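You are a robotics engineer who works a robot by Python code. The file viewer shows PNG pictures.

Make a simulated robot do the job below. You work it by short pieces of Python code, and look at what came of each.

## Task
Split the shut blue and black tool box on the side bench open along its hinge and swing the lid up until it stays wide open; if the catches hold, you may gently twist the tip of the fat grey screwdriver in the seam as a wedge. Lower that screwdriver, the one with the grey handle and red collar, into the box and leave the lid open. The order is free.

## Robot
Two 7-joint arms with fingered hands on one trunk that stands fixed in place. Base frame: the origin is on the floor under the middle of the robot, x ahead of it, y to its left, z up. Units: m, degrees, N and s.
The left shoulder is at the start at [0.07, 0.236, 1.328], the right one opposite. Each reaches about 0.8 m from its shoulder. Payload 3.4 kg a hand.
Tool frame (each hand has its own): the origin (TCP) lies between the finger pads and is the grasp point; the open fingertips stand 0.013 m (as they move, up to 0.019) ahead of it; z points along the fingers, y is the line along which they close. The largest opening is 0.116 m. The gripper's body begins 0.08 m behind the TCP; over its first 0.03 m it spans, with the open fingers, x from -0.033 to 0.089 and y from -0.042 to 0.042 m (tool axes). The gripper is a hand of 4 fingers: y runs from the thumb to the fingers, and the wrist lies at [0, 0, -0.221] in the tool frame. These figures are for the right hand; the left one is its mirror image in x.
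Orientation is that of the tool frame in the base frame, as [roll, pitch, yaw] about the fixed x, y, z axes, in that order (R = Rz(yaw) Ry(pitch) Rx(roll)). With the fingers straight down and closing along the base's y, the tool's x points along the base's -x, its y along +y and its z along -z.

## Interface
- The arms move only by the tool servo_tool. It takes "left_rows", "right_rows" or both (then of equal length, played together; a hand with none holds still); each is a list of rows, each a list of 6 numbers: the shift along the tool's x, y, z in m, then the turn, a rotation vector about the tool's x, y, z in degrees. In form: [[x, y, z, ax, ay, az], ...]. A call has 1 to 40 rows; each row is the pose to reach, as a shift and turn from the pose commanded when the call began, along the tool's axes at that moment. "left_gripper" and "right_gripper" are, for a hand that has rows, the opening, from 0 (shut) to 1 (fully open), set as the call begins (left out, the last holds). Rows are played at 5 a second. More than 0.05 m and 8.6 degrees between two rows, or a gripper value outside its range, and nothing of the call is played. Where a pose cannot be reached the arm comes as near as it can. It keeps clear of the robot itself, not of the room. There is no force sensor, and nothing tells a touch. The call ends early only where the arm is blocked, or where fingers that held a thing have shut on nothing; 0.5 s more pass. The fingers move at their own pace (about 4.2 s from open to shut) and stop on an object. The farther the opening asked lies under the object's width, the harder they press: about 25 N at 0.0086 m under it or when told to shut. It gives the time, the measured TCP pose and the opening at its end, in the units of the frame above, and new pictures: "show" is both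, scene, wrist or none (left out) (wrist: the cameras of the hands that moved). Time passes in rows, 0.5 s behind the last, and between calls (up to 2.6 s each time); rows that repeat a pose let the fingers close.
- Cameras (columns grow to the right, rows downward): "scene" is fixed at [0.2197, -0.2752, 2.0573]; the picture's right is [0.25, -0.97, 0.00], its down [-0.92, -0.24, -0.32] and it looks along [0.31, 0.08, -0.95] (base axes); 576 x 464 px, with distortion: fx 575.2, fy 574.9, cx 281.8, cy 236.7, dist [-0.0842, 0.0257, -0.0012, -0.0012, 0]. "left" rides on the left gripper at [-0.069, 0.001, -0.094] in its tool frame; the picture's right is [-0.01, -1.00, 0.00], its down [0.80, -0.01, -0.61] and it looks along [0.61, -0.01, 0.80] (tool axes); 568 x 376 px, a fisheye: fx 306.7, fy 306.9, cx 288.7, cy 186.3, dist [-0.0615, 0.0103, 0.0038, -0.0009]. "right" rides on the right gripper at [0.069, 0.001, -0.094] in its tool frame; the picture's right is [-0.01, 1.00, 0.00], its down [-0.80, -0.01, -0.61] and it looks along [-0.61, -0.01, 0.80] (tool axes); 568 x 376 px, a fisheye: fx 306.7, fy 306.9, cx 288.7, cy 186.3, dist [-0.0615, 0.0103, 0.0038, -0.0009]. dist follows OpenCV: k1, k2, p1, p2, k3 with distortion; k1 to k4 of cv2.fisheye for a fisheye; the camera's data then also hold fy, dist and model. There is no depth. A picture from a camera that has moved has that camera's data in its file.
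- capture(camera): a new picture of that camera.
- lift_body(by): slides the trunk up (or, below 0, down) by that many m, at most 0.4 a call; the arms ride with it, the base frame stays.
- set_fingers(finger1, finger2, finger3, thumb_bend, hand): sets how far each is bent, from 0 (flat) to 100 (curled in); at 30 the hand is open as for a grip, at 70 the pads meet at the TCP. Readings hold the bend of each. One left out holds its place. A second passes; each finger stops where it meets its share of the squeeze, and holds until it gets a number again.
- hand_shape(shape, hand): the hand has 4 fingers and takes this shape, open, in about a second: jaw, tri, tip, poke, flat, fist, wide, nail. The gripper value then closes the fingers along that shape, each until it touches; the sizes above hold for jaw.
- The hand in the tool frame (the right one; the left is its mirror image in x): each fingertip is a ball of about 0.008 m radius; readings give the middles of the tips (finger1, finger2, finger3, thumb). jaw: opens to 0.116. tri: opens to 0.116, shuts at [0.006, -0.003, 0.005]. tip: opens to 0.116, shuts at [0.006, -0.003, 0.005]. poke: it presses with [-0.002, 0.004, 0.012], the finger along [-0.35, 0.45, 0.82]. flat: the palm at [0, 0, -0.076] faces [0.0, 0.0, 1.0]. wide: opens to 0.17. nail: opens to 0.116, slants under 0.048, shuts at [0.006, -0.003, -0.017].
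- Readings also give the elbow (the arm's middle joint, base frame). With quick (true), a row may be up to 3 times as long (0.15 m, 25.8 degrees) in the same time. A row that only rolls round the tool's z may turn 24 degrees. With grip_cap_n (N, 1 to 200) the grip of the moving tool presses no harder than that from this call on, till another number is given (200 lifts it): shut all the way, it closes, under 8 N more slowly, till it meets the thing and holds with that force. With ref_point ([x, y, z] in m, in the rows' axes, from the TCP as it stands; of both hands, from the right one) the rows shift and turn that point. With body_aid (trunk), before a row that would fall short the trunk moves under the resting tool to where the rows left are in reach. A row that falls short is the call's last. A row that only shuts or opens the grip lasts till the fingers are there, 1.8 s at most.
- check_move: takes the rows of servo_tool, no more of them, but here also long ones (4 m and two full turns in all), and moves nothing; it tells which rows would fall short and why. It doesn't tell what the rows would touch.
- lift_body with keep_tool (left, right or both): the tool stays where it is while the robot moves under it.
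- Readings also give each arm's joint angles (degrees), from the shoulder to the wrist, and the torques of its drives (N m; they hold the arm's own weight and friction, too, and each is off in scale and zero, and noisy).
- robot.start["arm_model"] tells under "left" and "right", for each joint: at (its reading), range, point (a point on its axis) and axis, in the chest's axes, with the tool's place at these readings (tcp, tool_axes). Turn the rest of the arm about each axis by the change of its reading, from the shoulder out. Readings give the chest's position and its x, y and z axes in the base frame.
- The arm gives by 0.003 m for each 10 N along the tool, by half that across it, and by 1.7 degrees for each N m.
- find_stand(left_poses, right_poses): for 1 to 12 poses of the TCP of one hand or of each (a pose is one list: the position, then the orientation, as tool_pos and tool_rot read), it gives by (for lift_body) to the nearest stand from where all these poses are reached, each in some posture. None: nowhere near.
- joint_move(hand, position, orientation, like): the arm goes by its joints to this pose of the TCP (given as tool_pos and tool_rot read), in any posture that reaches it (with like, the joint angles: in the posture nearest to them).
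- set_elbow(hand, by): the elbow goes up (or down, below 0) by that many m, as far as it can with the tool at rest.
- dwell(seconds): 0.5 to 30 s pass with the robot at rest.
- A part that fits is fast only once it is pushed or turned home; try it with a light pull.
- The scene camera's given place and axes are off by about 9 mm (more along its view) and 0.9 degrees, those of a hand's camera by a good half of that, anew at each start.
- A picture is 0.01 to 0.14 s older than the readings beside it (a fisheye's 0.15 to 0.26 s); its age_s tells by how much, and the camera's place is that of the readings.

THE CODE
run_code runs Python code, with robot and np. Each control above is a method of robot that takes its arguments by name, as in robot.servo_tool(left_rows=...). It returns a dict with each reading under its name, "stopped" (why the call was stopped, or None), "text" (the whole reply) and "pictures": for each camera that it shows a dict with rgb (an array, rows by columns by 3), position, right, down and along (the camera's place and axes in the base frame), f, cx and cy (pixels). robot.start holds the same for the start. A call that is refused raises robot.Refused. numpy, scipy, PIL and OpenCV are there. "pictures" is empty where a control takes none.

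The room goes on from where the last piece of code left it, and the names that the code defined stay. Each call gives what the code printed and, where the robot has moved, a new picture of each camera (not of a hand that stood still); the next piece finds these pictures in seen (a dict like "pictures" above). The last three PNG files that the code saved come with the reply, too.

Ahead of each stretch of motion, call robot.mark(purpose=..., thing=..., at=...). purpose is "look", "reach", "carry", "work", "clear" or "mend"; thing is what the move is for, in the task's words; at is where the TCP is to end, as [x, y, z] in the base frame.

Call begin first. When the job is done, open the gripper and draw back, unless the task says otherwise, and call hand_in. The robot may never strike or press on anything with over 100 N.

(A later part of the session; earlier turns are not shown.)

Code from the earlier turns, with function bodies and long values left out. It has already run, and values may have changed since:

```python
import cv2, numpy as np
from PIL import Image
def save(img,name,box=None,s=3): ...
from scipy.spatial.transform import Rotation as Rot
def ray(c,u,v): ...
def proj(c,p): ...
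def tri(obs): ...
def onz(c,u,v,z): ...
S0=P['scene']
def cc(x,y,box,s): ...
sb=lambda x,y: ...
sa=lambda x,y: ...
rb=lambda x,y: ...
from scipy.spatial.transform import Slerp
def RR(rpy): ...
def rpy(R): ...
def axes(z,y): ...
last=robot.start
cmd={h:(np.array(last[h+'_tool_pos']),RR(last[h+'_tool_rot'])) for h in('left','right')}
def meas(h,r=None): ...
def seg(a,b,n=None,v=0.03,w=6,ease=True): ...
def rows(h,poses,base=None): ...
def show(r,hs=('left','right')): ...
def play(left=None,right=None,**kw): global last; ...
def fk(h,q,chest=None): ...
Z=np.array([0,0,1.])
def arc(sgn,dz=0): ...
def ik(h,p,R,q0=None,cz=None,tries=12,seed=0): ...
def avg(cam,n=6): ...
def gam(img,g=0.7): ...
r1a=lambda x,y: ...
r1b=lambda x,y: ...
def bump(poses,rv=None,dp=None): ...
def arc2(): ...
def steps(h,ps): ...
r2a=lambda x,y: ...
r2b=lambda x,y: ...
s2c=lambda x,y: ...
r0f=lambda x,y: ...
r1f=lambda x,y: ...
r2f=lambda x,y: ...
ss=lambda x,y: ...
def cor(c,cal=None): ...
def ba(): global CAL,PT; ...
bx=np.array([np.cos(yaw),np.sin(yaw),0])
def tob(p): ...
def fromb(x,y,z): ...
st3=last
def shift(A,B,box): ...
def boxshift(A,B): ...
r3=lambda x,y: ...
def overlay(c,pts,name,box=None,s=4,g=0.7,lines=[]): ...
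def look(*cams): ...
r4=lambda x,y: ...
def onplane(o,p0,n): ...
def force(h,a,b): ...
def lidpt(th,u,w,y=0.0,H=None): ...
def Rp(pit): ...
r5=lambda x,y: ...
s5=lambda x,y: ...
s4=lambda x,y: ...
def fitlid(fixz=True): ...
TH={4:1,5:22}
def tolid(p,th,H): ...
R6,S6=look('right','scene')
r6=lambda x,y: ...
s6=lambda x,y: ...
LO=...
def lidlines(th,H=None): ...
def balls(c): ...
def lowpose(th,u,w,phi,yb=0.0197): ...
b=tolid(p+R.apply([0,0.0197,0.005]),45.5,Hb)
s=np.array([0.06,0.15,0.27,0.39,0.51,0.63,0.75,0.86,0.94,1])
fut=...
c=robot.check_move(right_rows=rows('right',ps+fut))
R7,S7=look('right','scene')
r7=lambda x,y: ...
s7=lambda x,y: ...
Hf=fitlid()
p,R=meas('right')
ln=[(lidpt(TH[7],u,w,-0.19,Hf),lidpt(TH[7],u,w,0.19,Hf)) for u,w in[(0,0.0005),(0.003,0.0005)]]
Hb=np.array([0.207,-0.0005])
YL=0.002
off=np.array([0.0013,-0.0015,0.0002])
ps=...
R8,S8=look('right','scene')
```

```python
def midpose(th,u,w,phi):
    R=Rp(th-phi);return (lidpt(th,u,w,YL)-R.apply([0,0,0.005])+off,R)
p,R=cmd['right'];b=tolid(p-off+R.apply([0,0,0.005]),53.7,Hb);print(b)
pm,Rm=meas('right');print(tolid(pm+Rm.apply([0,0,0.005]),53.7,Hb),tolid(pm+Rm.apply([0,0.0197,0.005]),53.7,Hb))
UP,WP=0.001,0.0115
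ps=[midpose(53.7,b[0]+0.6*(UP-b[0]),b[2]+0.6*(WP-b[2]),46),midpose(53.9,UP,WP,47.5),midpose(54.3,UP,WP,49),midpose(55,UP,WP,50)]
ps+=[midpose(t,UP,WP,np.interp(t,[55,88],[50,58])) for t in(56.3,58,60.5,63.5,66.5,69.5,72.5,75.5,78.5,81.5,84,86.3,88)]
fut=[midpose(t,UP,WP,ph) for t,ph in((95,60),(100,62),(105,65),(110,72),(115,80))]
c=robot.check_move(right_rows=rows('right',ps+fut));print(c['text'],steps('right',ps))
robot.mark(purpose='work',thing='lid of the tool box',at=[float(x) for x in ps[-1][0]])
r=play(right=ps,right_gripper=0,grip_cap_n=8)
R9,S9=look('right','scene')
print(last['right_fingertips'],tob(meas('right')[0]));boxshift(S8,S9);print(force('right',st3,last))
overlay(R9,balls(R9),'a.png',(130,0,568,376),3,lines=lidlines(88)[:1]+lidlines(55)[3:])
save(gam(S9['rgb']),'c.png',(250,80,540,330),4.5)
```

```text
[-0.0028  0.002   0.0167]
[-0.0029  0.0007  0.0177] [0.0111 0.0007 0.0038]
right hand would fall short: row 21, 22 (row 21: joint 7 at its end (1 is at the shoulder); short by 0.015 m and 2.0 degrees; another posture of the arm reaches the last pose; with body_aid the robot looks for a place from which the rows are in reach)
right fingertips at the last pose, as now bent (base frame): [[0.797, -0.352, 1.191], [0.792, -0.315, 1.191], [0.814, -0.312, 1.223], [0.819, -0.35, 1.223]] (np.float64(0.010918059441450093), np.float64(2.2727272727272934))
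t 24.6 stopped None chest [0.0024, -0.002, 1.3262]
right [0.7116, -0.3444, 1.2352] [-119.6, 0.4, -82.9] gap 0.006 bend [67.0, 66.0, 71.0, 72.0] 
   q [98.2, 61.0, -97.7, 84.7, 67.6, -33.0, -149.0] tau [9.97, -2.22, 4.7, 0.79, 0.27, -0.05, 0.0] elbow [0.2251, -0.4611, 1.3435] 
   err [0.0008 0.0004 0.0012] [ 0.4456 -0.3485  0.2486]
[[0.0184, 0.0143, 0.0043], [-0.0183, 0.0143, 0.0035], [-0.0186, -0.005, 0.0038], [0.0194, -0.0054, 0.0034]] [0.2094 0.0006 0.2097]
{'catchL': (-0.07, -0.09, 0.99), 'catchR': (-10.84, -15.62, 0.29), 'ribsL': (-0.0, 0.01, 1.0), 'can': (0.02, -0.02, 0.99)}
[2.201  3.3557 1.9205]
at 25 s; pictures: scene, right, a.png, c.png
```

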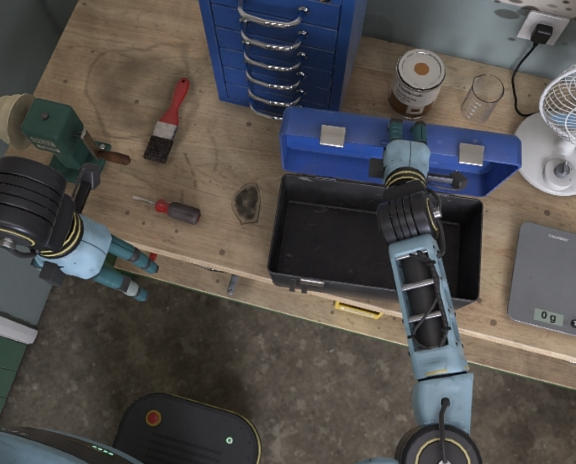

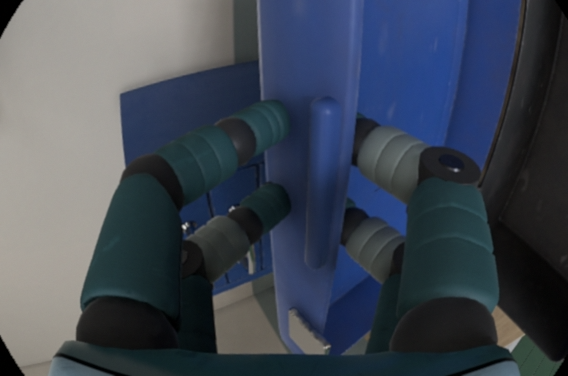

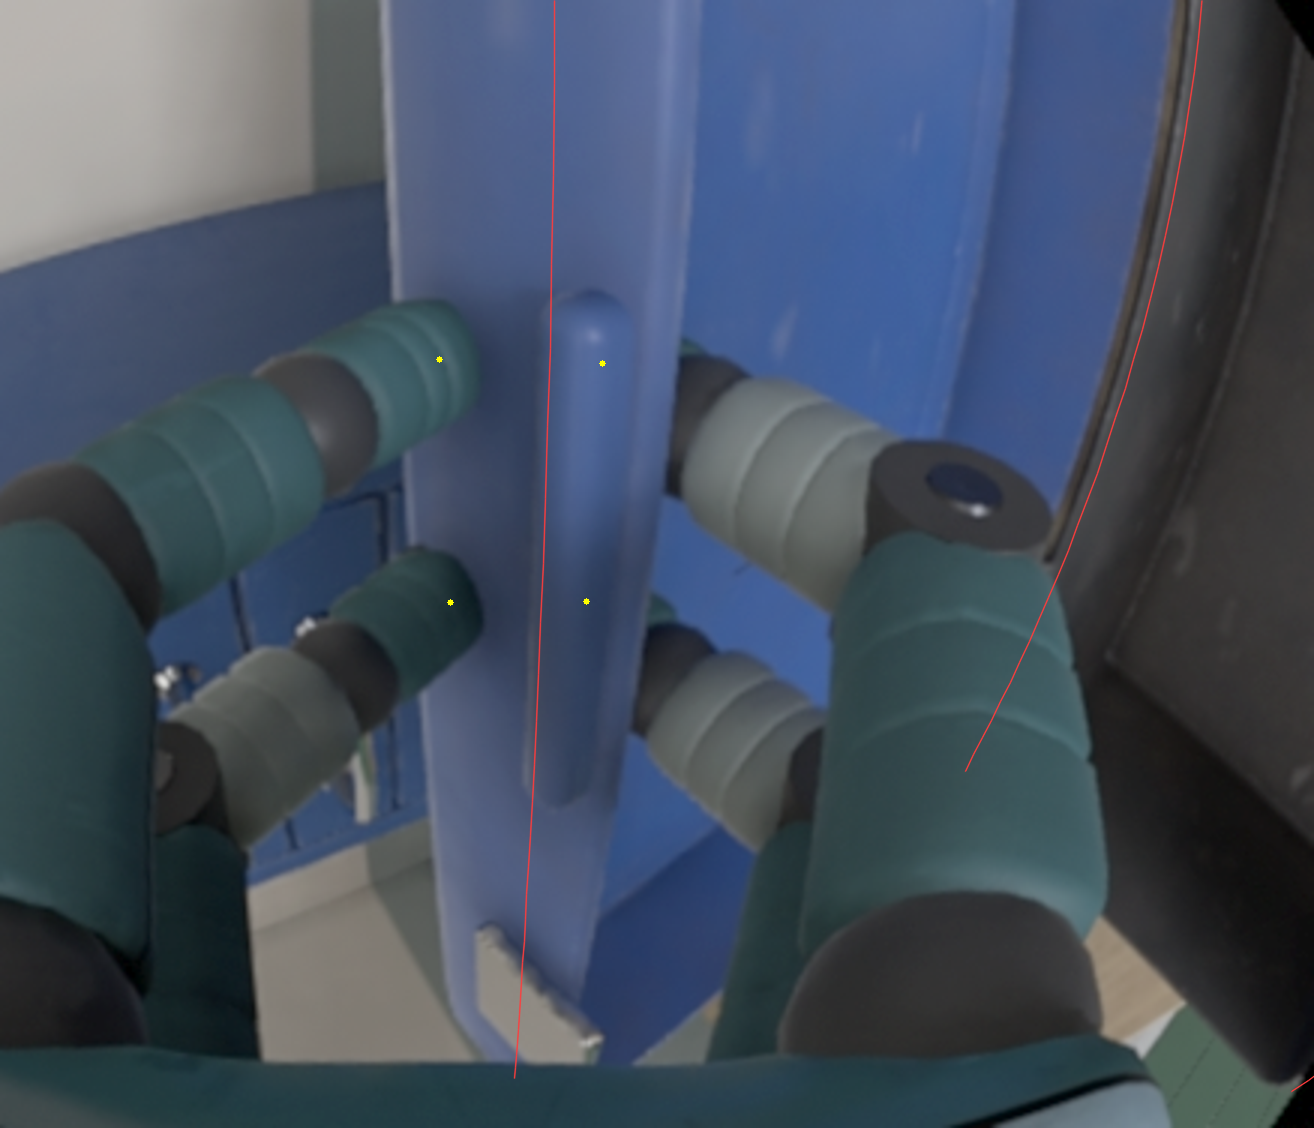

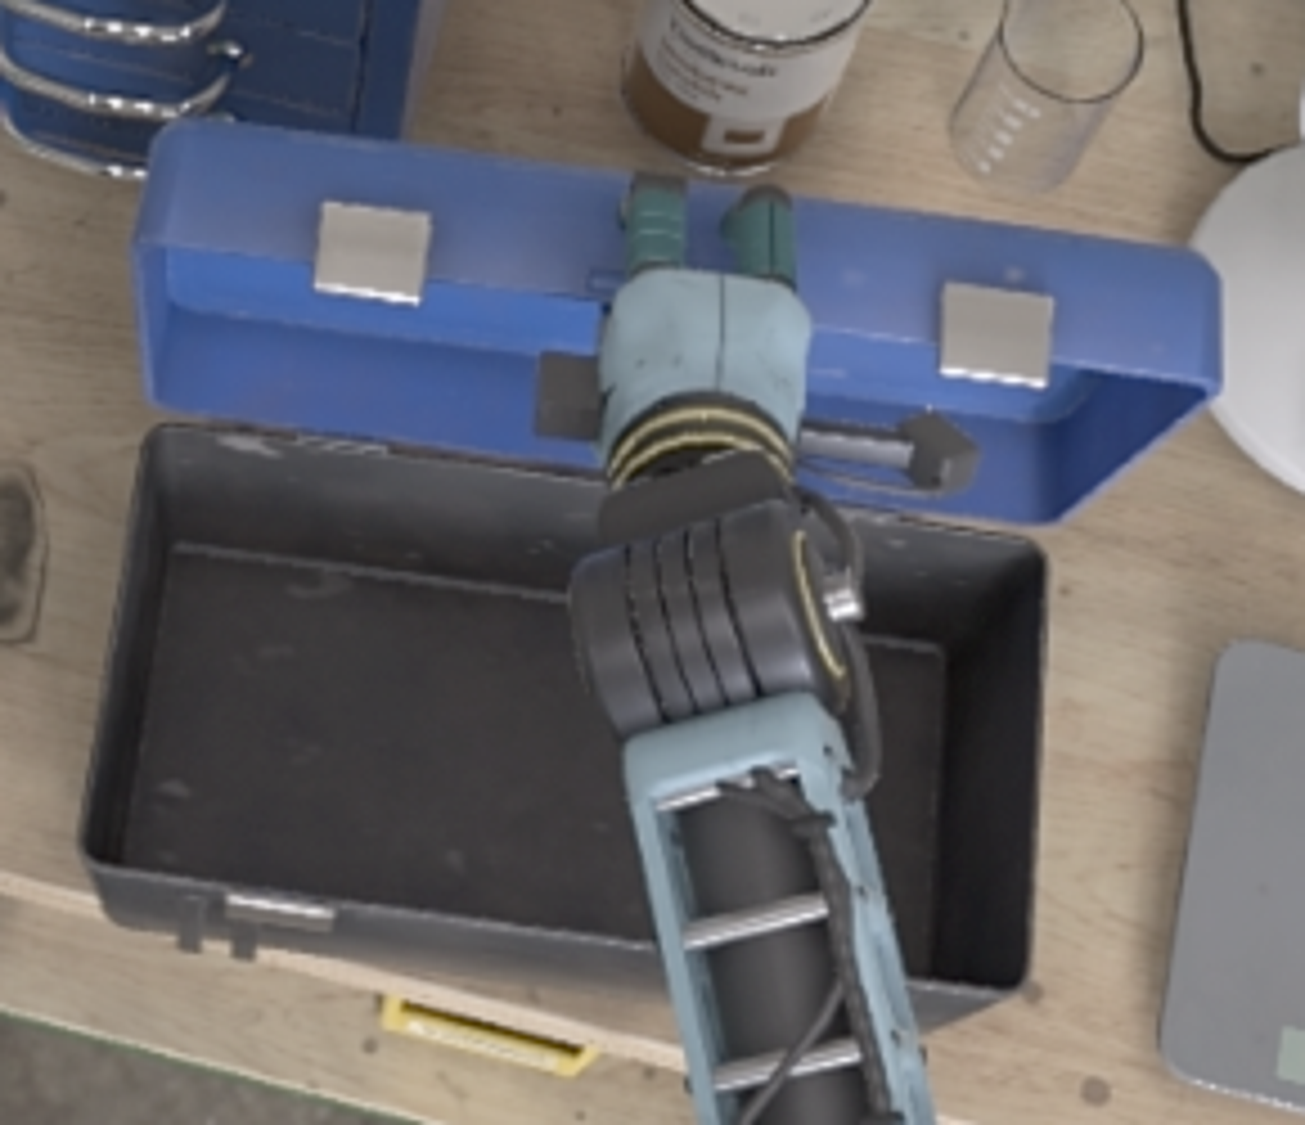

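```python
r9=lambda x,y:(R9,*cc(x,y,(130,0),3))
s9=lambda x,y:(S9,*cc(x,y,(250,80),4.5))
LO[9]=[('cL topR',r9(478,930)),('cL topL',r9(479,1008)),('cL lowR',r9(592,1048)),('spotF',s9(1014,273)),('spotF2',s9(852,274)),('cL topR',s9(431,213)),('cL topL',s9(323,201)),('cR topL',s9(944,282)),('cR topR',s9(1053,295)),('cL lowR',s9(420,304)),('cL lowL',s9(313,290))]
TH[9]=84
Hf=fitlid()
for b in balls(R9):print(tolid(b,TH[9],Hf))
pm,Rm=meas('right');b=tolid(pm+Rm.apply([0,0,0.005]),TH[9],Hb);print(b)
for nm,x,y,z in[('back rim',400,455,1.025),('back rim',950,527,1.025),('front rim',500,925,1.025),('left rim',113,640,1.025),('right rim',1037,780,1.025),('floor bl',176,547,0.905),('floor br',945,648,0.905)]:
    print(nm,tob(onz(cor(S9),*cc(x,y,(250,80),4.5),z)))
off=cmd['right'][0]-pm;YL=b[1]
for pit in(15,20,25,30,35):
    fut=[midpose(t,b[0]+0.002,b[2],t-np.interp(t,[84,100],[30,pit])) for t in(88,92,96,100,104,108,112,116,120)]
    print(pit,robot.check_move(right_rows=rows('right',fut))['text'].split('\n')[0][:160])
```

```text
[ 0.2111 -0.0024 44.9132 53.673  81.4016] [ 0.6 -0.7  0.8 -1.1 -0.4 -0.1  1.   1.6  0.7 -0.7 -0.1 -0.6  3.3 -2.   0.3  0.3  0.3 -0.1  1.4 -0.9  0.6  0.1  0.1  0.8 -0.8  1.4 -0.2  1.2 -0.9
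  0.8 -1.4  0.4  0.6  1.2  0.9  0.2  1.1 -0.6  0.5  0.5  0.6  1.3 -0.6 -1.2  1.3 -1.6  2.8  1.1  2.2 -0.3  1.6 -1.2  1.1 -0.3  1.6  0.1  0.9 -0.2
  2.9 -1.1  1.9  0.4  0.1  1.2  0.8 -2.7  2.3 -3.   1.  -1.2]
[ 0.0152 -0.0177  0.0223]
[0.0144 0.019  0.0215]
[-0.0006  0.0192  0.0337]
[-0.0009 -0.0188  0.0338]
[0.0026 0.0007 0.0372]
back rim [ 0.2047  0.0866 -0.0005]
back rim [ 0.2068 -0.1547 -0.0005]
front rim [ 0.0016  0.0211 -0.0005]
left rim [ 0.1013  0.1972 -0.0005]
right rim [ 0.0968 -0.1972 -0.0005]
floor bl [ 0.196   0.1833 -0.1205]
floor br [ 0.1992 -0.1875 -0.1205]
15 every row is in reach
20 every row is in reach
25 right hand would fall short: row 8, 9 (row 8: joint 7 at its end (1 is at the shoulder); short by 0.013 m and 1.0 degrees; another posture of the arm reaches th
30 right hand would fall short: row 7, 8, 9 (row 7: joint 7 at its end (1 is at the shoulder); short by 0.013 m and 0.0 degrees; no clear posture reaches the last 
35 right hand would fall short: row 5, 6, 7, 8, 9 (row 5: joint 7 at its end (1 is at the shoulder); short by 0.003 m and 0.0 degrees; no clear posture reaches the
at 25 s; pictures: scene
```

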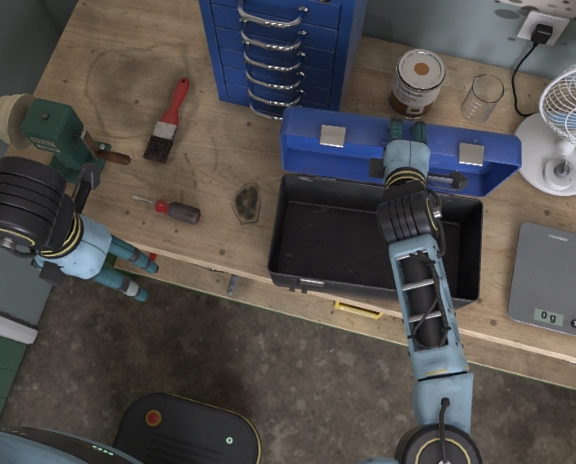

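```python
Hb=np.array([0.210,-0.002]);th=81.5
pm,Rm=meas('right');b=tolid(pm+Rm.apply([0,0,0.005]),th,Hb);print(b)
off=cmd['right'][0]-pm;YL=b[1]
def hold(t): return midpose(t,b[0]+np.interp(t,[81.5,90],[0,0.0035]),b[2],t-np.interp(t,[81.5,100],[30,20]))
BOXES={'catchL':(298,279,326,290),'cornerL':(265,262,290,284),'ribsL':(284,284,312,297),'cornerR':(466,285,486,306)}
robot.mark(purpose='work',thing='lid of the tool box',at=[float(x) for x in hold(105)[0]])
r=play(right=[hold(t) for t in(83,85.5,88,90.5,93,95.3,97)])
R10,S10=look('right','scene');th=97
print(last['right_fingertips']);boxshift(S9,S10);print(force('right',st3,last))
save(gam(R10['rgb']),'a.png',(130,0,568,376),3)
save(gam(S10['rgb']),'c.png',(220,40,560,330),4)
```

```text
[0.0036 0.0007 0.0326]
t 26.5 stopped None chest [0.0026, -0.0023, 1.3262]
right [0.7655, -0.3383, 1.2265] [-111.1, 0.0, -82.8] gap 0.0049 bend [68.0, 69.0, 71.0, 72.0] 
   q [91.6, 52.0, -96.1, 71.3, 58.5, -20.3, -143.5] tau [6.47, -1.49, 1.96, 2.17, 0.56, -0.54, 0.0] elbow [0.2631, -0.4335, 1.3309] 
   err [ 0.     -0.0001  0.0052] [ 0.0638 -0.5177  0.35  ]
[[0.0189, 0.0111, 0.0035], [-0.0192, 0.0125, 0.0018], [-0.0186, -0.005, 0.0038], [0.0192, -0.0054, 0.003]]
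{'catchL': (-0.03, -0.02, 1.0), 'cornerL': (-0.05, 0.01, 1.0), 'ribsL': (-0.01, 0.02, 1.0), 'cornerR': (-0.01, 0.01, 1.0)}
[ 2.8443  4.201  -2.66  ]
at 26 s; pictures: scene, right, a.png, c.png
```

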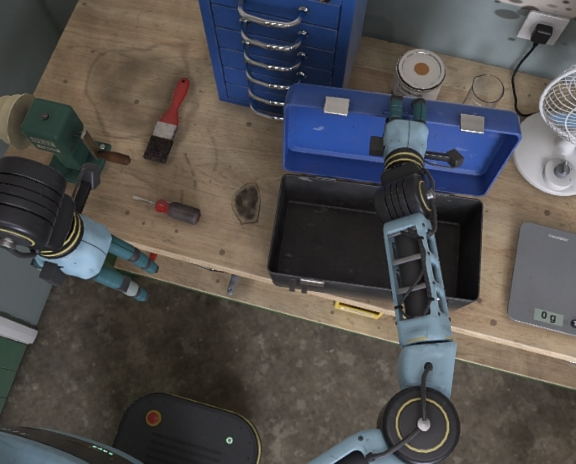

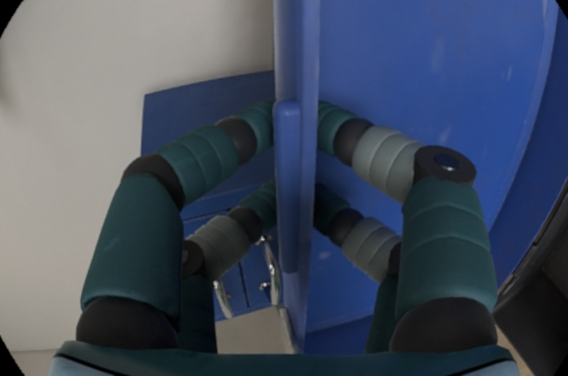

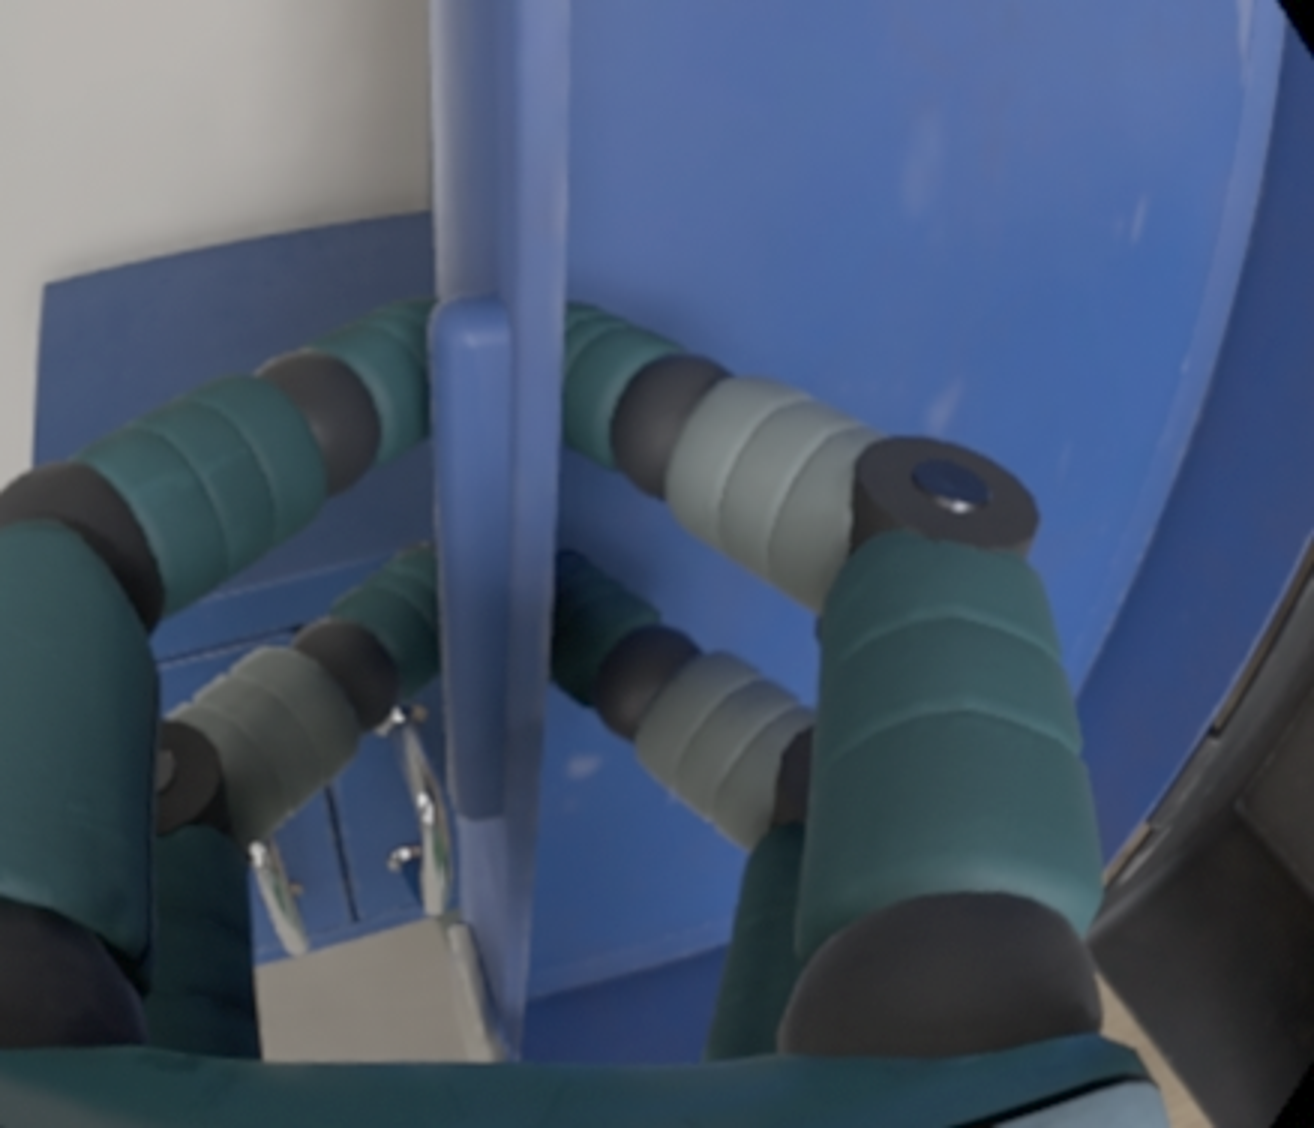

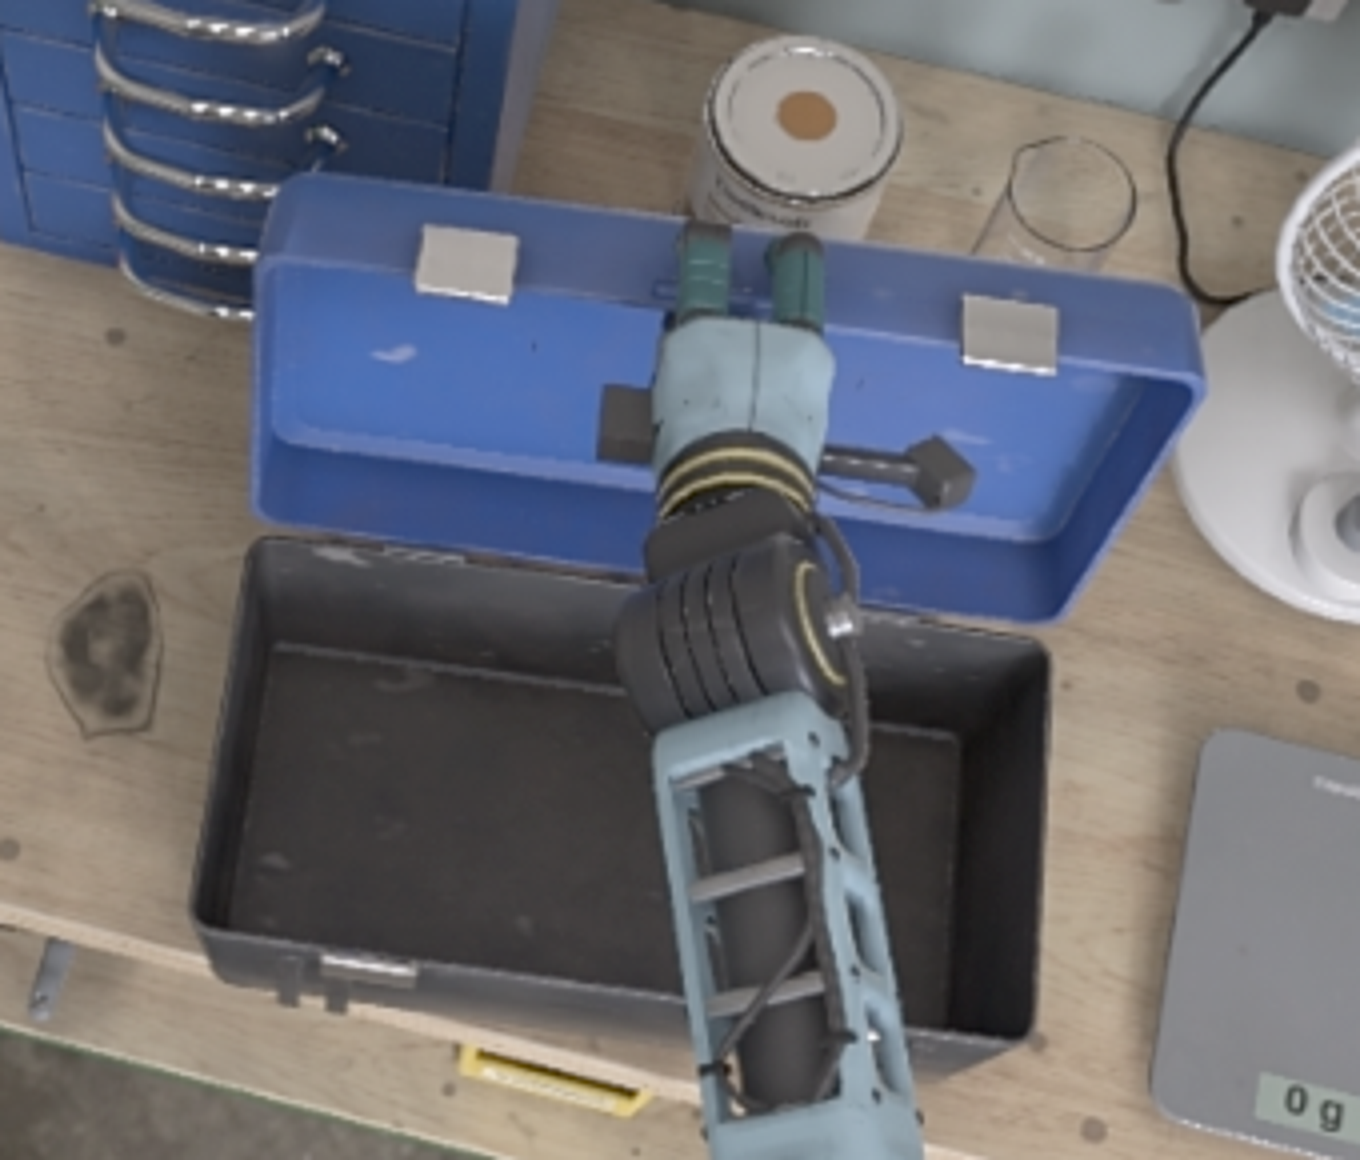

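```python
print('cabinet',tob(onz(cor(S0),*sa(843,317)[1:],0.9)),tob(onz(cor(S0),*sa(549,250)[1:],0.9)),'handle',tob(onz(cor(S0),*sa(735,298)[1:],0.945)))
for t in(100,105,110,115,120,130):print(t,tob(lidpt(t,0,0.056,0.195)))
def hold(t): return midpose(t,b[0]+0.0003,b[2],t-np.interp(t,[81.5,100],[30,20]))
def moved(A,B): return np.mean([shift(A,B,BOXES[k])[1] for k in('catchL','cornerL','cornerR')])
while th<111:
    r=play(right=[hold(th+d) for d in(1.5,3.2,4.5)]);th+=4.5
    R11,S11=look('right','scene');m=moved(S9,S11);print(th,m,force('right',st3,last))
    if abs(m)>0.25 or r['stopped']:break
boxshift(S9,S11)
save(gam(R11['rgb']),'a.png',(130,0,568,376),3)
save(gam(S11['rgb']),'c.png',(220,40,560,330),4)
```

```text
cabinet [ 0.3961  0.1015 -0.1255] [ 0.4263  0.38   -0.1255] handle [ 0.3749  0.1986 -0.0805]
100 [0.3036 0.195  0.1947]
105 [0.3204 0.195  0.1858]
110 [0.3363 0.195  0.1755]
115 [0.3513 0.195  0.1638]
120 [0.3652 0.195  0.1509]
130 [0.3894 0.195  0.1216]
t 27.5 stopped None chest [0.0056, -0.0014, 1.328]
right [0.7821, -0.3364, 1.2231] [-109.7, 0.2, -82.8] gap 0.0053 bend [68.0, 68.0, 72.0, 73.0] 
   q [90.5, 48.2, -96.3, 65.3, 59.6, -17.1, -144.6] tau [10.57, -1.31, 3.75, 1.17, 0.22, 0.1, -0.03] elbow [0.2737, -0.4236, 1.328] 
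   err [ 0.0009 -0.0001  0.0041] [ 0.2352 -0.2733  0.3495]
101.5 0.0033333333333333335 [6.8178 2.8525 1.7882]
t 28.7 stopped None chest [0.0037, -0.0011, 1.328]
right [0.7968, -0.3333, 1.2175] [-109.6, 0.2, -82.9] gap 0.0058 bend [68.0, 68.0, 72.0, 73.0] 
   q [90.7, 43.9, -98.4, 58.4, 67.3, -14.7, -151.0] tau [9.36, -1.38, 2.58, 0.99, 0.11, -0.51, 0.05] elbow [0.2866, -0.4056, 1.3265] 
   err [0.0006 0.0012 0.0049] [ 0.2471 -0.3728  0.2493]
106.0 -1.0033333333333332 [ 7.2167  2.0786 -0.5808]
{'catchL': (0.78, -1.22, 0.95), 'cornerL': (-0.09, -0.84, 0.98), 'ribsL': (-0.01, -0.36, 0.99), 'cornerR': (0.37, -0.95, 0.99)}
at 29 s; pictures: scene, right, a.png, c.png
```

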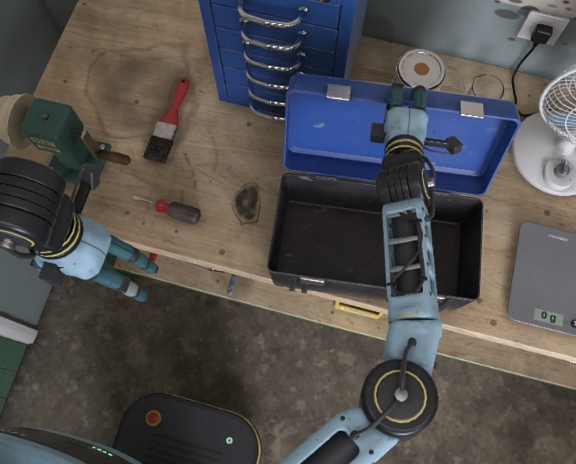

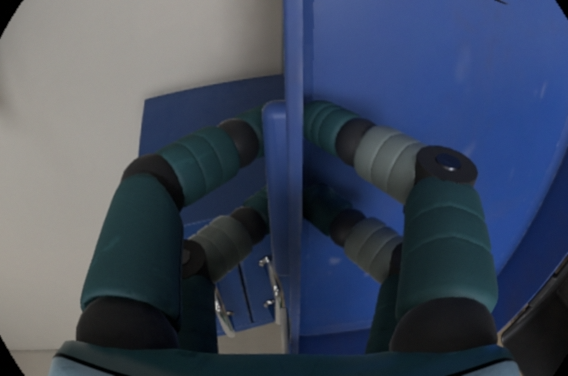

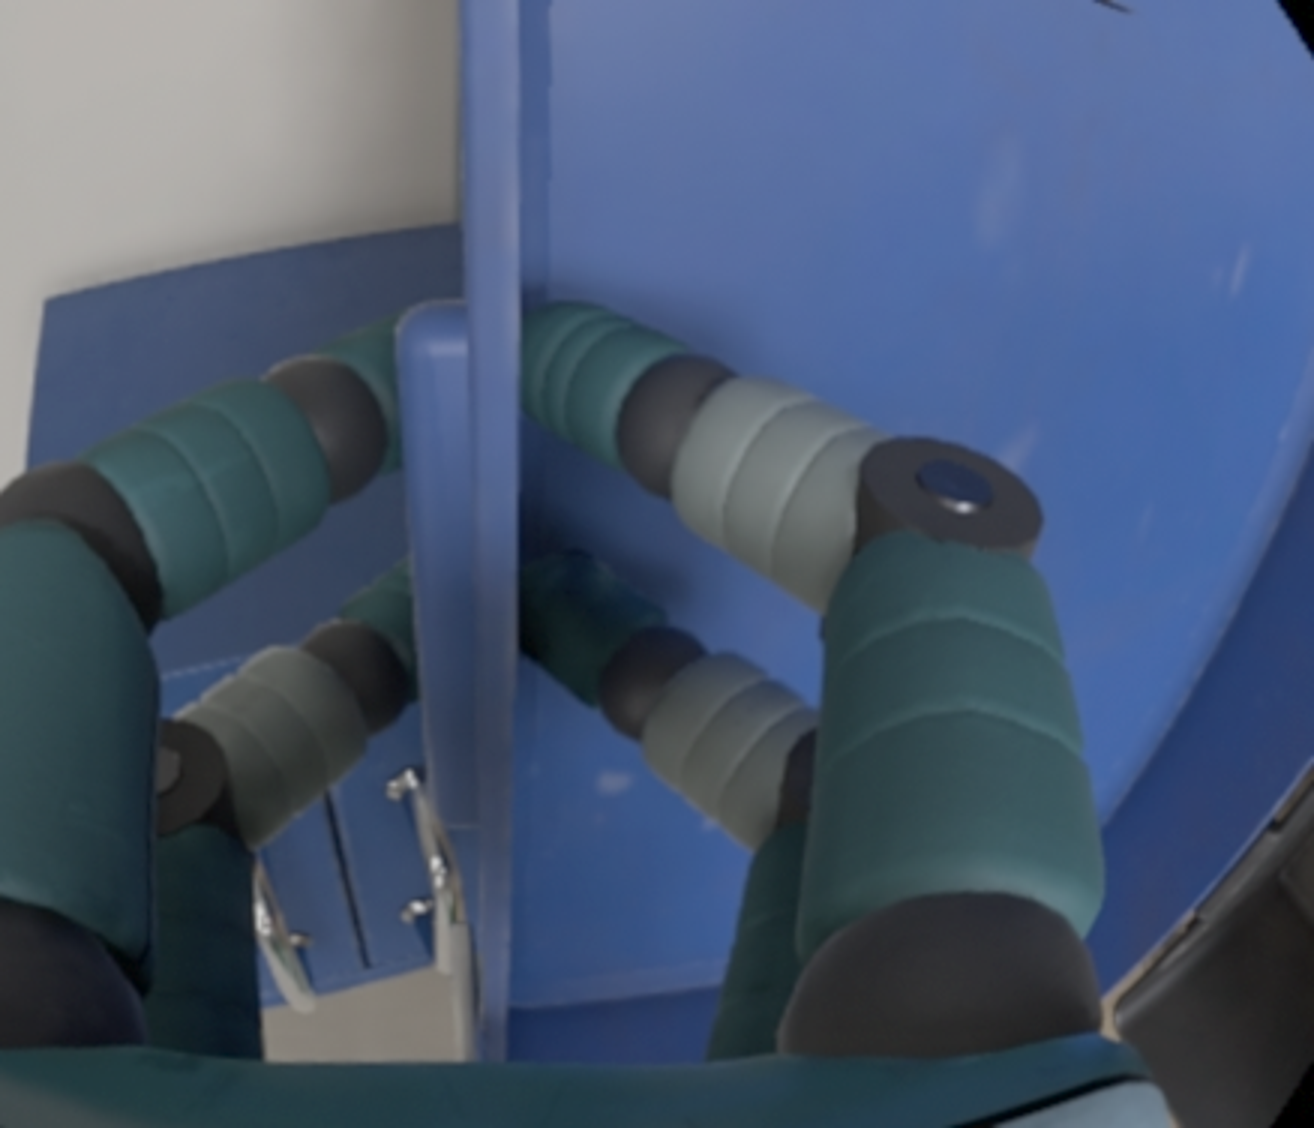

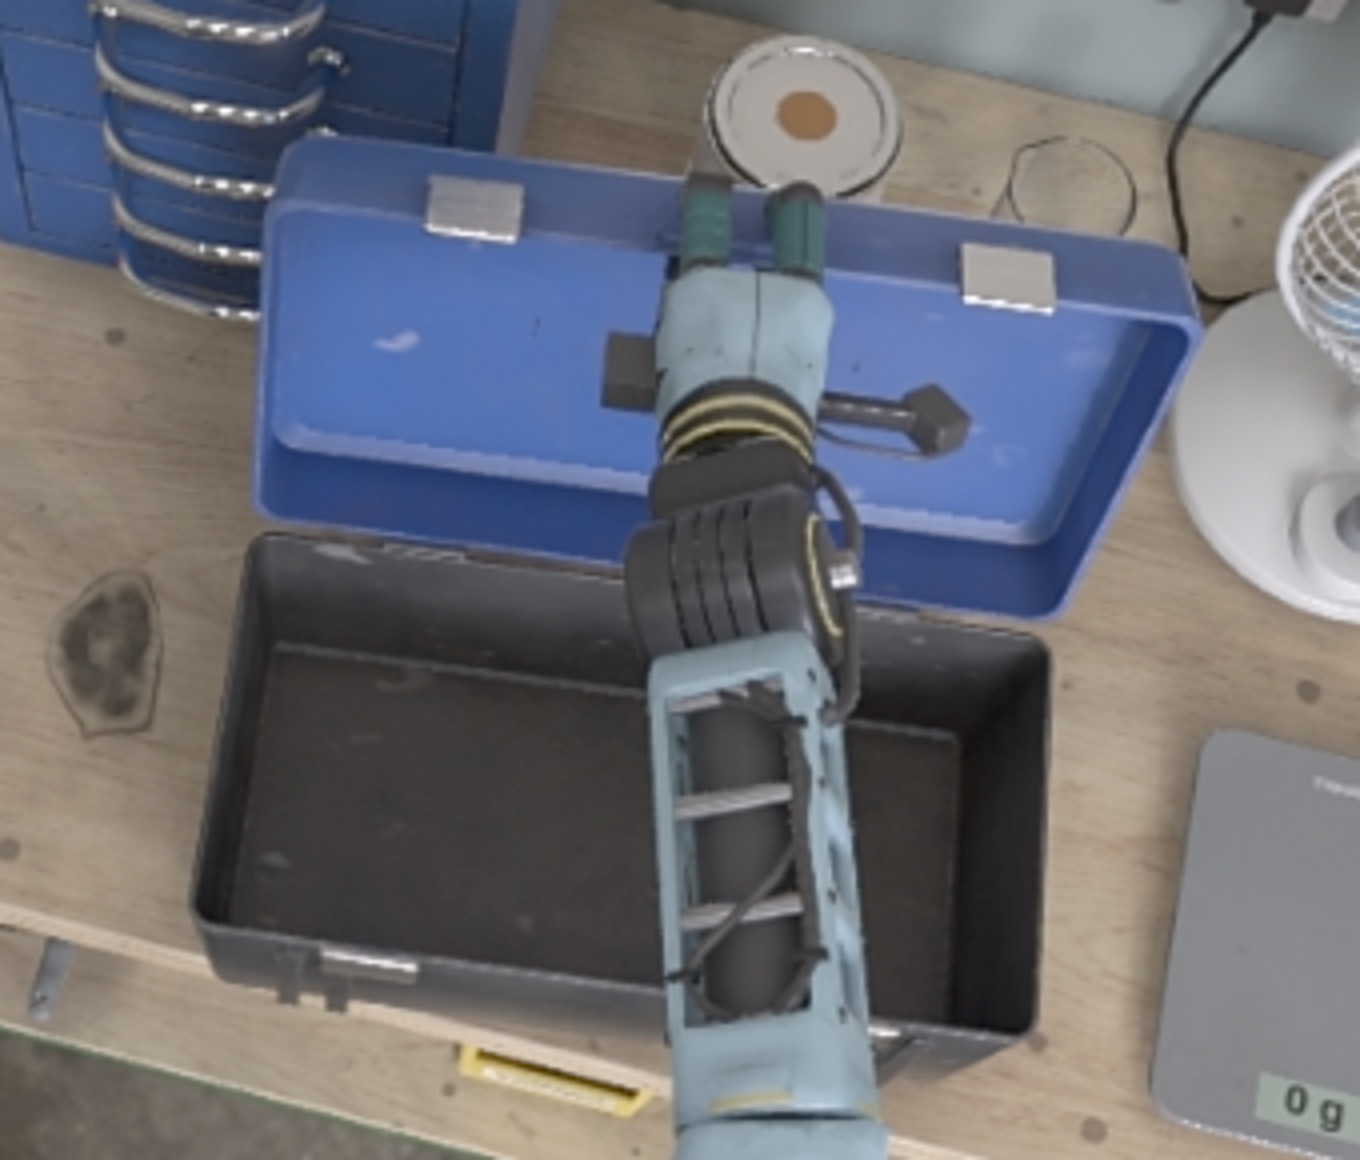

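```python
robot.mark(purpose='clear',thing='lid of the tool box',at=[0.70,-0.34,1.26])
p,R=cmd['right']
r=play(right=[(p-0.003*bx+0.002*Z,R),(p-0.004*bx+0.003*Z,R),(p-0.005*bx+0.0035*Z,R)],right_gripper=0.115)
R12,S12=look('right','scene');boxshift(S9,S12);print(last['right_fingertips'])
save(gam(R12['rgb']),'a.png',(130,0,568,376),3)
```

```text
t 30.8 stopped None chest [0.0048, -0.001, 1.3271]
right [0.789, -0.3344, 1.2166] [-109.8, 0.1, -83.0] gap 0.0137 bend [67.0, 67.0, 66.0, 65.0] 
   q [90.2, 45.9, -97.2, 61.8, 62.2, -16.0, -146.6] tau [14.22, 0.61, 5.54, 0.01, -0.2, 0.64, 0.03] elbow [0.2813, -0.4114, 1.3251] 
   err [-0.0022  0.0007  0.0005] [ 0.1234 -0.1865  0.1498]
{'catchL': (-0.05, -0.02, 1.0), 'cornerL': (-0.04, 0.04, 1.0), 'ribsL': (-0.03, 0.05, 1.0), 'cornerR': (-0.06, 0.03, 1.0)}
[[0.0181, 0.0137, 0.0043], [-0.019, 0.013, 0.0046], [-0.0185, -0.0142, 0.0043], [0.0179, -0.0136, 0.0039]]
at 31 s; pictures: scene, right, a.png
```

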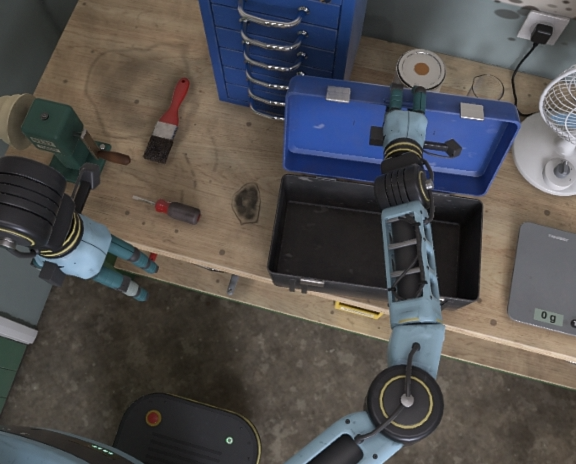

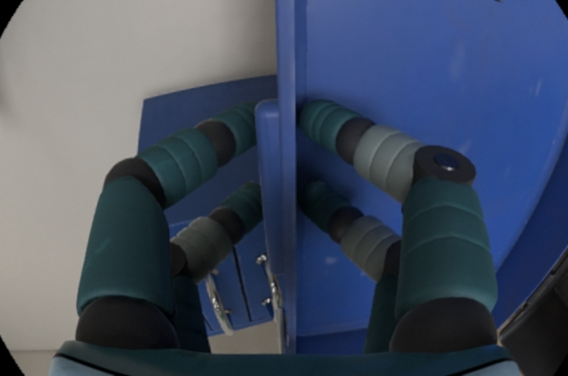

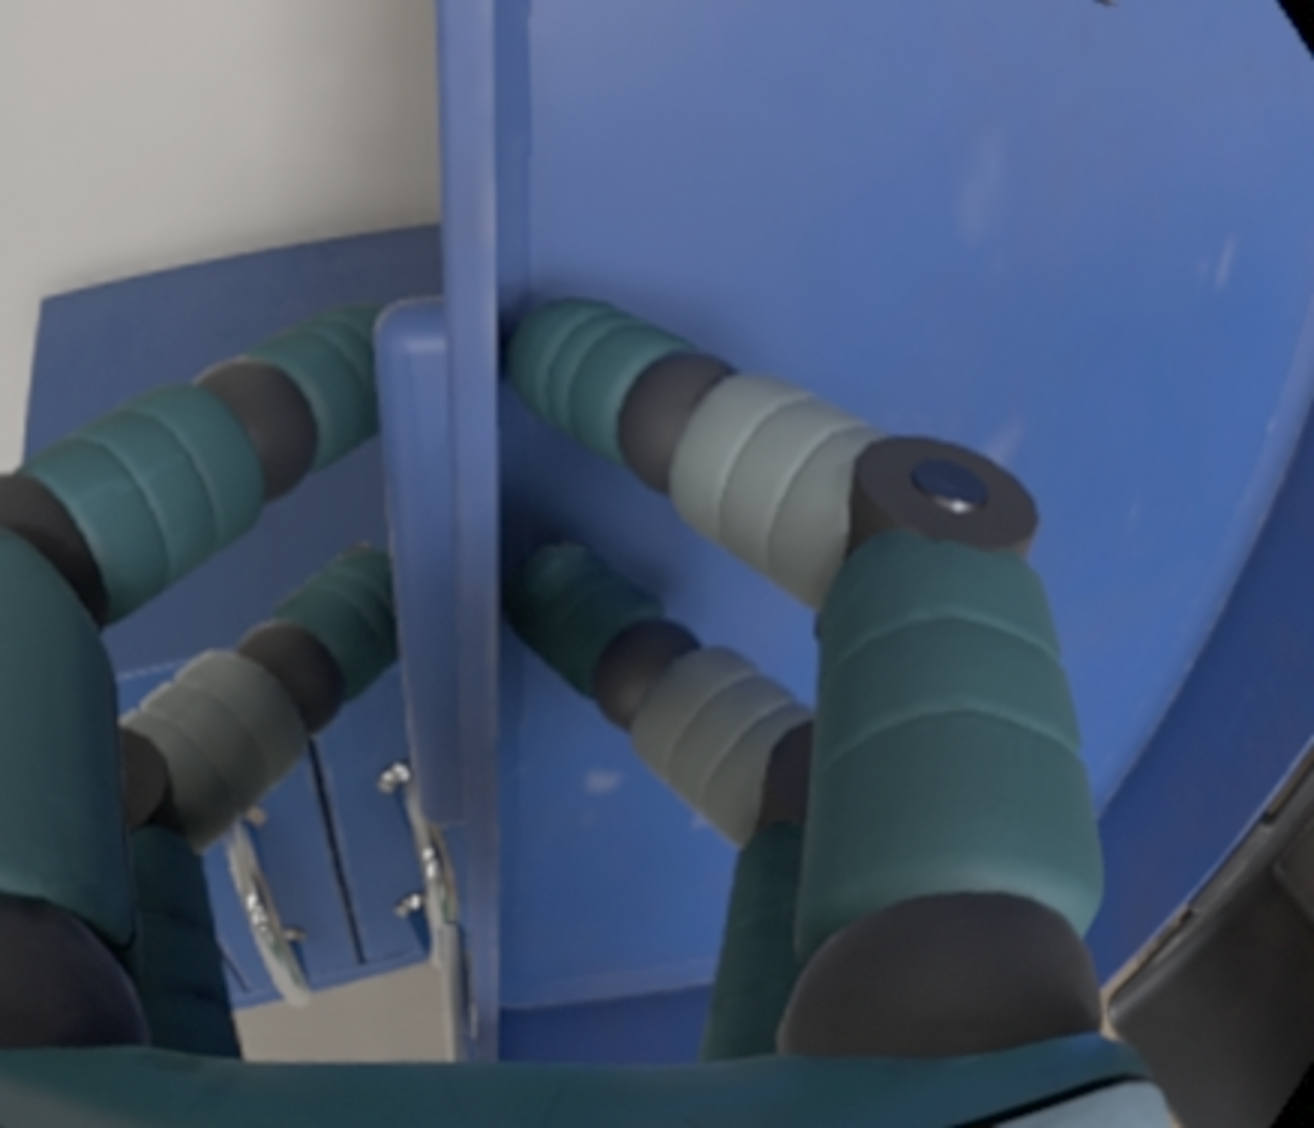

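```python
Sc=cor(S0)
for nm,x,y in[('tip',152,325),('collar',495,428),('h0 top',660,385),('h0 bot',620,570),('h1 top',935,462),('h1 bot',880,657),('butt',950,578),('neck',585,465)]:
    print(nm,onz(Sc,*ss(x,y)[1:],0.918))
print('crank',tri([(cor(o[0]),o[1],o[2]) for o in(sa(322,401),r6(775,1097),r2b(778,825))]))
print('collar',tri([(cor(o[0]),o[1],o[2]) for o in(ss(495,428),r1b(1443,718),r0f(1251,378),r5(842,1086))]))
a_=(onz(Sc,*ss(660,385)[1:],0.918)+onz(Sc,*ss(620,570)[1:],0.918))/2;b_=(onz(Sc,*ss(935,462)[1:],0.918)+onz(Sc,*ss(880,657)[1:],0.918))/2
C=(a_+b_)/2;d=onz(Sc,*ss(152,325)[1:],0.918)-b_;d/=np.linalg.norm(d);print(C,d)
n=np.cross(d,Z)
def grasp(al,be,zc=0.921):
    z=-Z+n*np.tan(np.radians(al))+d*np.tan(np.radians(be));z/=np.linalg.norm(z)
    y=np.cross(z,-d);R=axes(z,y)
    return (np.r_[C[:2],zc]-R.apply([0,0,0.005]),R)
from scipy.interpolate import CubicSpline,PchipInterpolator
from scipy.spatial.transform import RotationSpline
def spline(keys,v=0.03,w=5.5,n=None):
    L=[max(np.linalg.norm(b[0]-a[0])/v,np.degrees((a[1].inv()*b[1]).magnitude())/w) for a,b in zip(keys,keys[1:])]
    s=np.r_[0,np.cumsum(L)];n=n or int(np.ceil(s[-1]))
    t=np.arange(1,n+1)/n;t=(0.45*t+0.55*(0.5-0.5*np.cos(np.pi*t)))*s[-1]
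    P_=PchipInterpolator(s,np.array([k[0] for k in keys]))(t)
    R0_=keys[0][1];rv=PchipInterpolator(s,np.array([(k[1]*R0_.inv()).as_rotvec() for k in keys]))(t)
    return [(p,Rot.from_rotvec(r_)*R0_) for p,r_ in zip(P_,rv)]
def back(P_,dd): return (P_[0]-P_[1].apply([0,0,dd]),P_[1])
for al,be in((12,5),(15,6),(17,7)):
    G=grasp(al,be);PG=back(G,0.075)
    c0=cmd['right'];k1=back(c0,0.07)
    k2=(np.array([0.625,-0.20,1.19]),Slerp([0,1],Rot.concatenate([c0[1],G[1]]))(0.5))
    k3=(np.array([0.57,-0.02,1.09]),Slerp([0,1],Rot.concatenate([c0[1],G[1]]))(0.92))
    ps=spline([c0,k1,k2,k3,PG],v=0.026)
    print(al,be,len(ps),steps('right',ps),robot.check_move(right_rows=rows('right',ps+[G]))['text'])
```

```text
tip [0.5927 0.1623 0.918 ]
collar [0.5902 0.0957 0.918 ]
h0 top [0.6058 0.0698 0.918 ]
h0 bot [0.5705 0.0652 0.918 ]
h1 top [0.6047 0.0176 0.918 ]
h1 bot [0.5671 0.0154 0.918 ]
butt [0.5845 0.0081 0.918 ]
neck [0.5877 0.0777 0.918 ]
crank (array([0.6416, 0.1756, 0.9831]), [0.0056, 0.0018, 0.0073])
collar (array([0.5851, 0.095 , 0.9245]), [0.0033, 0.0024, 0.0011, 0.0008])
[0.587 0.042 0.918] [0.0463 0.9989 0.    ]
12 5 22 (np.float64(0.03923420910747127), np.float64(6.786437714488028)) every row is in reach
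right fingertips at the last pose, as now bent (base frame): [[0.573, 0.025, 0.918], [0.574, 0.063, 0.921], [0.601, 0.062, 0.927], [0.599, 0.025, 0.924]]
15 6 23 (np.float64(0.03743946000065805), np.float64(6.235842050340647)) every row is in reach
right fingertips at the last pose, as now bent (base frame): [[0.573, 0.025, 0.917], [0.574, 0.063, 0.921], [0.6, 0.062, 0.928], [0.599, 0.025, 0.924]]
17 7 23 (np.float64(0.03746030913501299), np.float64(6.012113804344283)) every row is in reach
right fingertips at the last pose, as now bent (base frame): [[0.574, 0.025, 0.917], [0.574, 0.063, 0.921], [0.6, 0.062, 0.929], [0.599, 0.025, 0.924]]
at 31 s; pictures: scene
```

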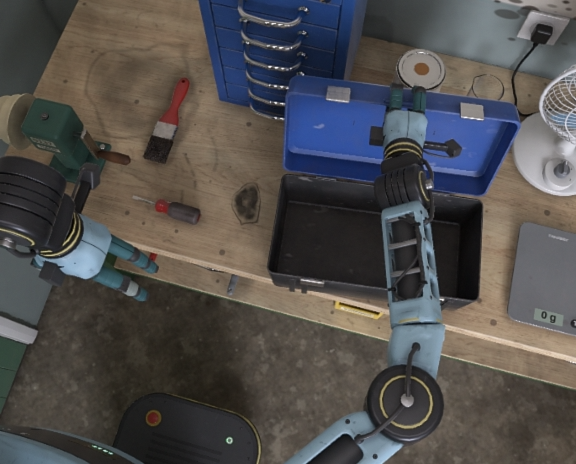

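```python
G=grasp(12,5);PG=back(G,0.07)
c0=cmd['right'];k0=back(c0,0.04);k1=back(c0,0.08)
slr=Slerp([0,1],Rot.concatenate([c0[1],G[1]]))
k2=(np.array([0.625,-0.20,1.18]),slr(0.5));k3=(np.array([0.575,-0.02,1.08]),slr(0.92))
ps=spline([c0,k0,k1,k2,k3,PG],v=0.024)
def place(x,y,dyaw,al,zc=0.926):
    Rz=Rot.from_rotvec(Z*np.radians(dyaw));g=grasp(al,5);R=Rz*g[1]
    p=fromb(x,y,0);p[2]=zc
    return (p-R.apply([0,0,0.005]),R)
for dy in(9,0,-8):
    PL=place(0.105,0.0,dy,9)
    fut=[G,back(G,0.08),(np.array([0.56,-0.05,1.085]),G[1]),(np.array([0.56,-0.2,1.09]),PL[1]),back(PL,0.16),back(PL,0.08),PL]
    print(dy,robot.check_move(right_rows=rows('right',ps+fut))['text'].split('\n')[0])
c=robot.check_move(right_rows=rows('right',ps+[G]));print(c['text'],steps('right',ps))
if 'every row' in c['text']:
    robot.mark(purpose='reach',thing='grey screwdriver',at=[float(x) for x in G[0]])
    r=play(right=ps,right_gripper=0.52)
    R13,S13=look('right','scene');boxshift(S9,S13);print(shift(S12,S13,(320,80,358,108)))
    overlay(R13,[C,PT['sd tip'],PT['sd butt'],C+0.018*n,C-0.018*n],'a.png',(100,0,480,350),3.5)
```

```text
9 right hand would fall short: row 31, 32 (row 31: joint 7 at its end (1 is at the shoulder); short by 0.042 m and 0.0 degrees; another posture of the arm reaches the last pose; with body_aid the robot looks for a place from which the rows are in reach)
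0 every row is in reach
-8 every row is in reach
every row is in reach
right fingertips at the last pose, as now bent (base frame): [[0.573, 0.025, 0.918], [0.574, 0.063, 0.921], [0.601, 0.062, 0.927], [0.599, 0.025, 0.924]] (np.float64(0.03549642843841523), np.float64(6.157291166982242))
t 37.1 stopped None chest [0.0041, 0.0004, 1.3297]
right [0.5712, 0.0396, 0.9958] [-167.7, 5.0, -91.9] gap 0.06 bend [49.0, 50.0, 49.0, 49.0] 
   q [79.1, 1.6, -96.3, 58.6, 75.1, -68.3, -117.0] tau [14.65, -0.4, 4.92, 0.89, -0.14, 0.12, 0.0] elbow [0.3395, -0.2163, 1.2733] 
   err [-0.      0.0033  0.0017] [ 0.2078 -0.263  -0.2851]
{'catchL': (0.01, -0.01, 0.99), 'cornerL': (-0.04, 0.03, 0.99), 'ribsL': (0.07, -0.05, 0.99), 'cornerR': (-0.03, 0.01, 1.0)}
(-0.03, 0.17, 0.98)
at 37 s; pictures: scene, right, a.png
```

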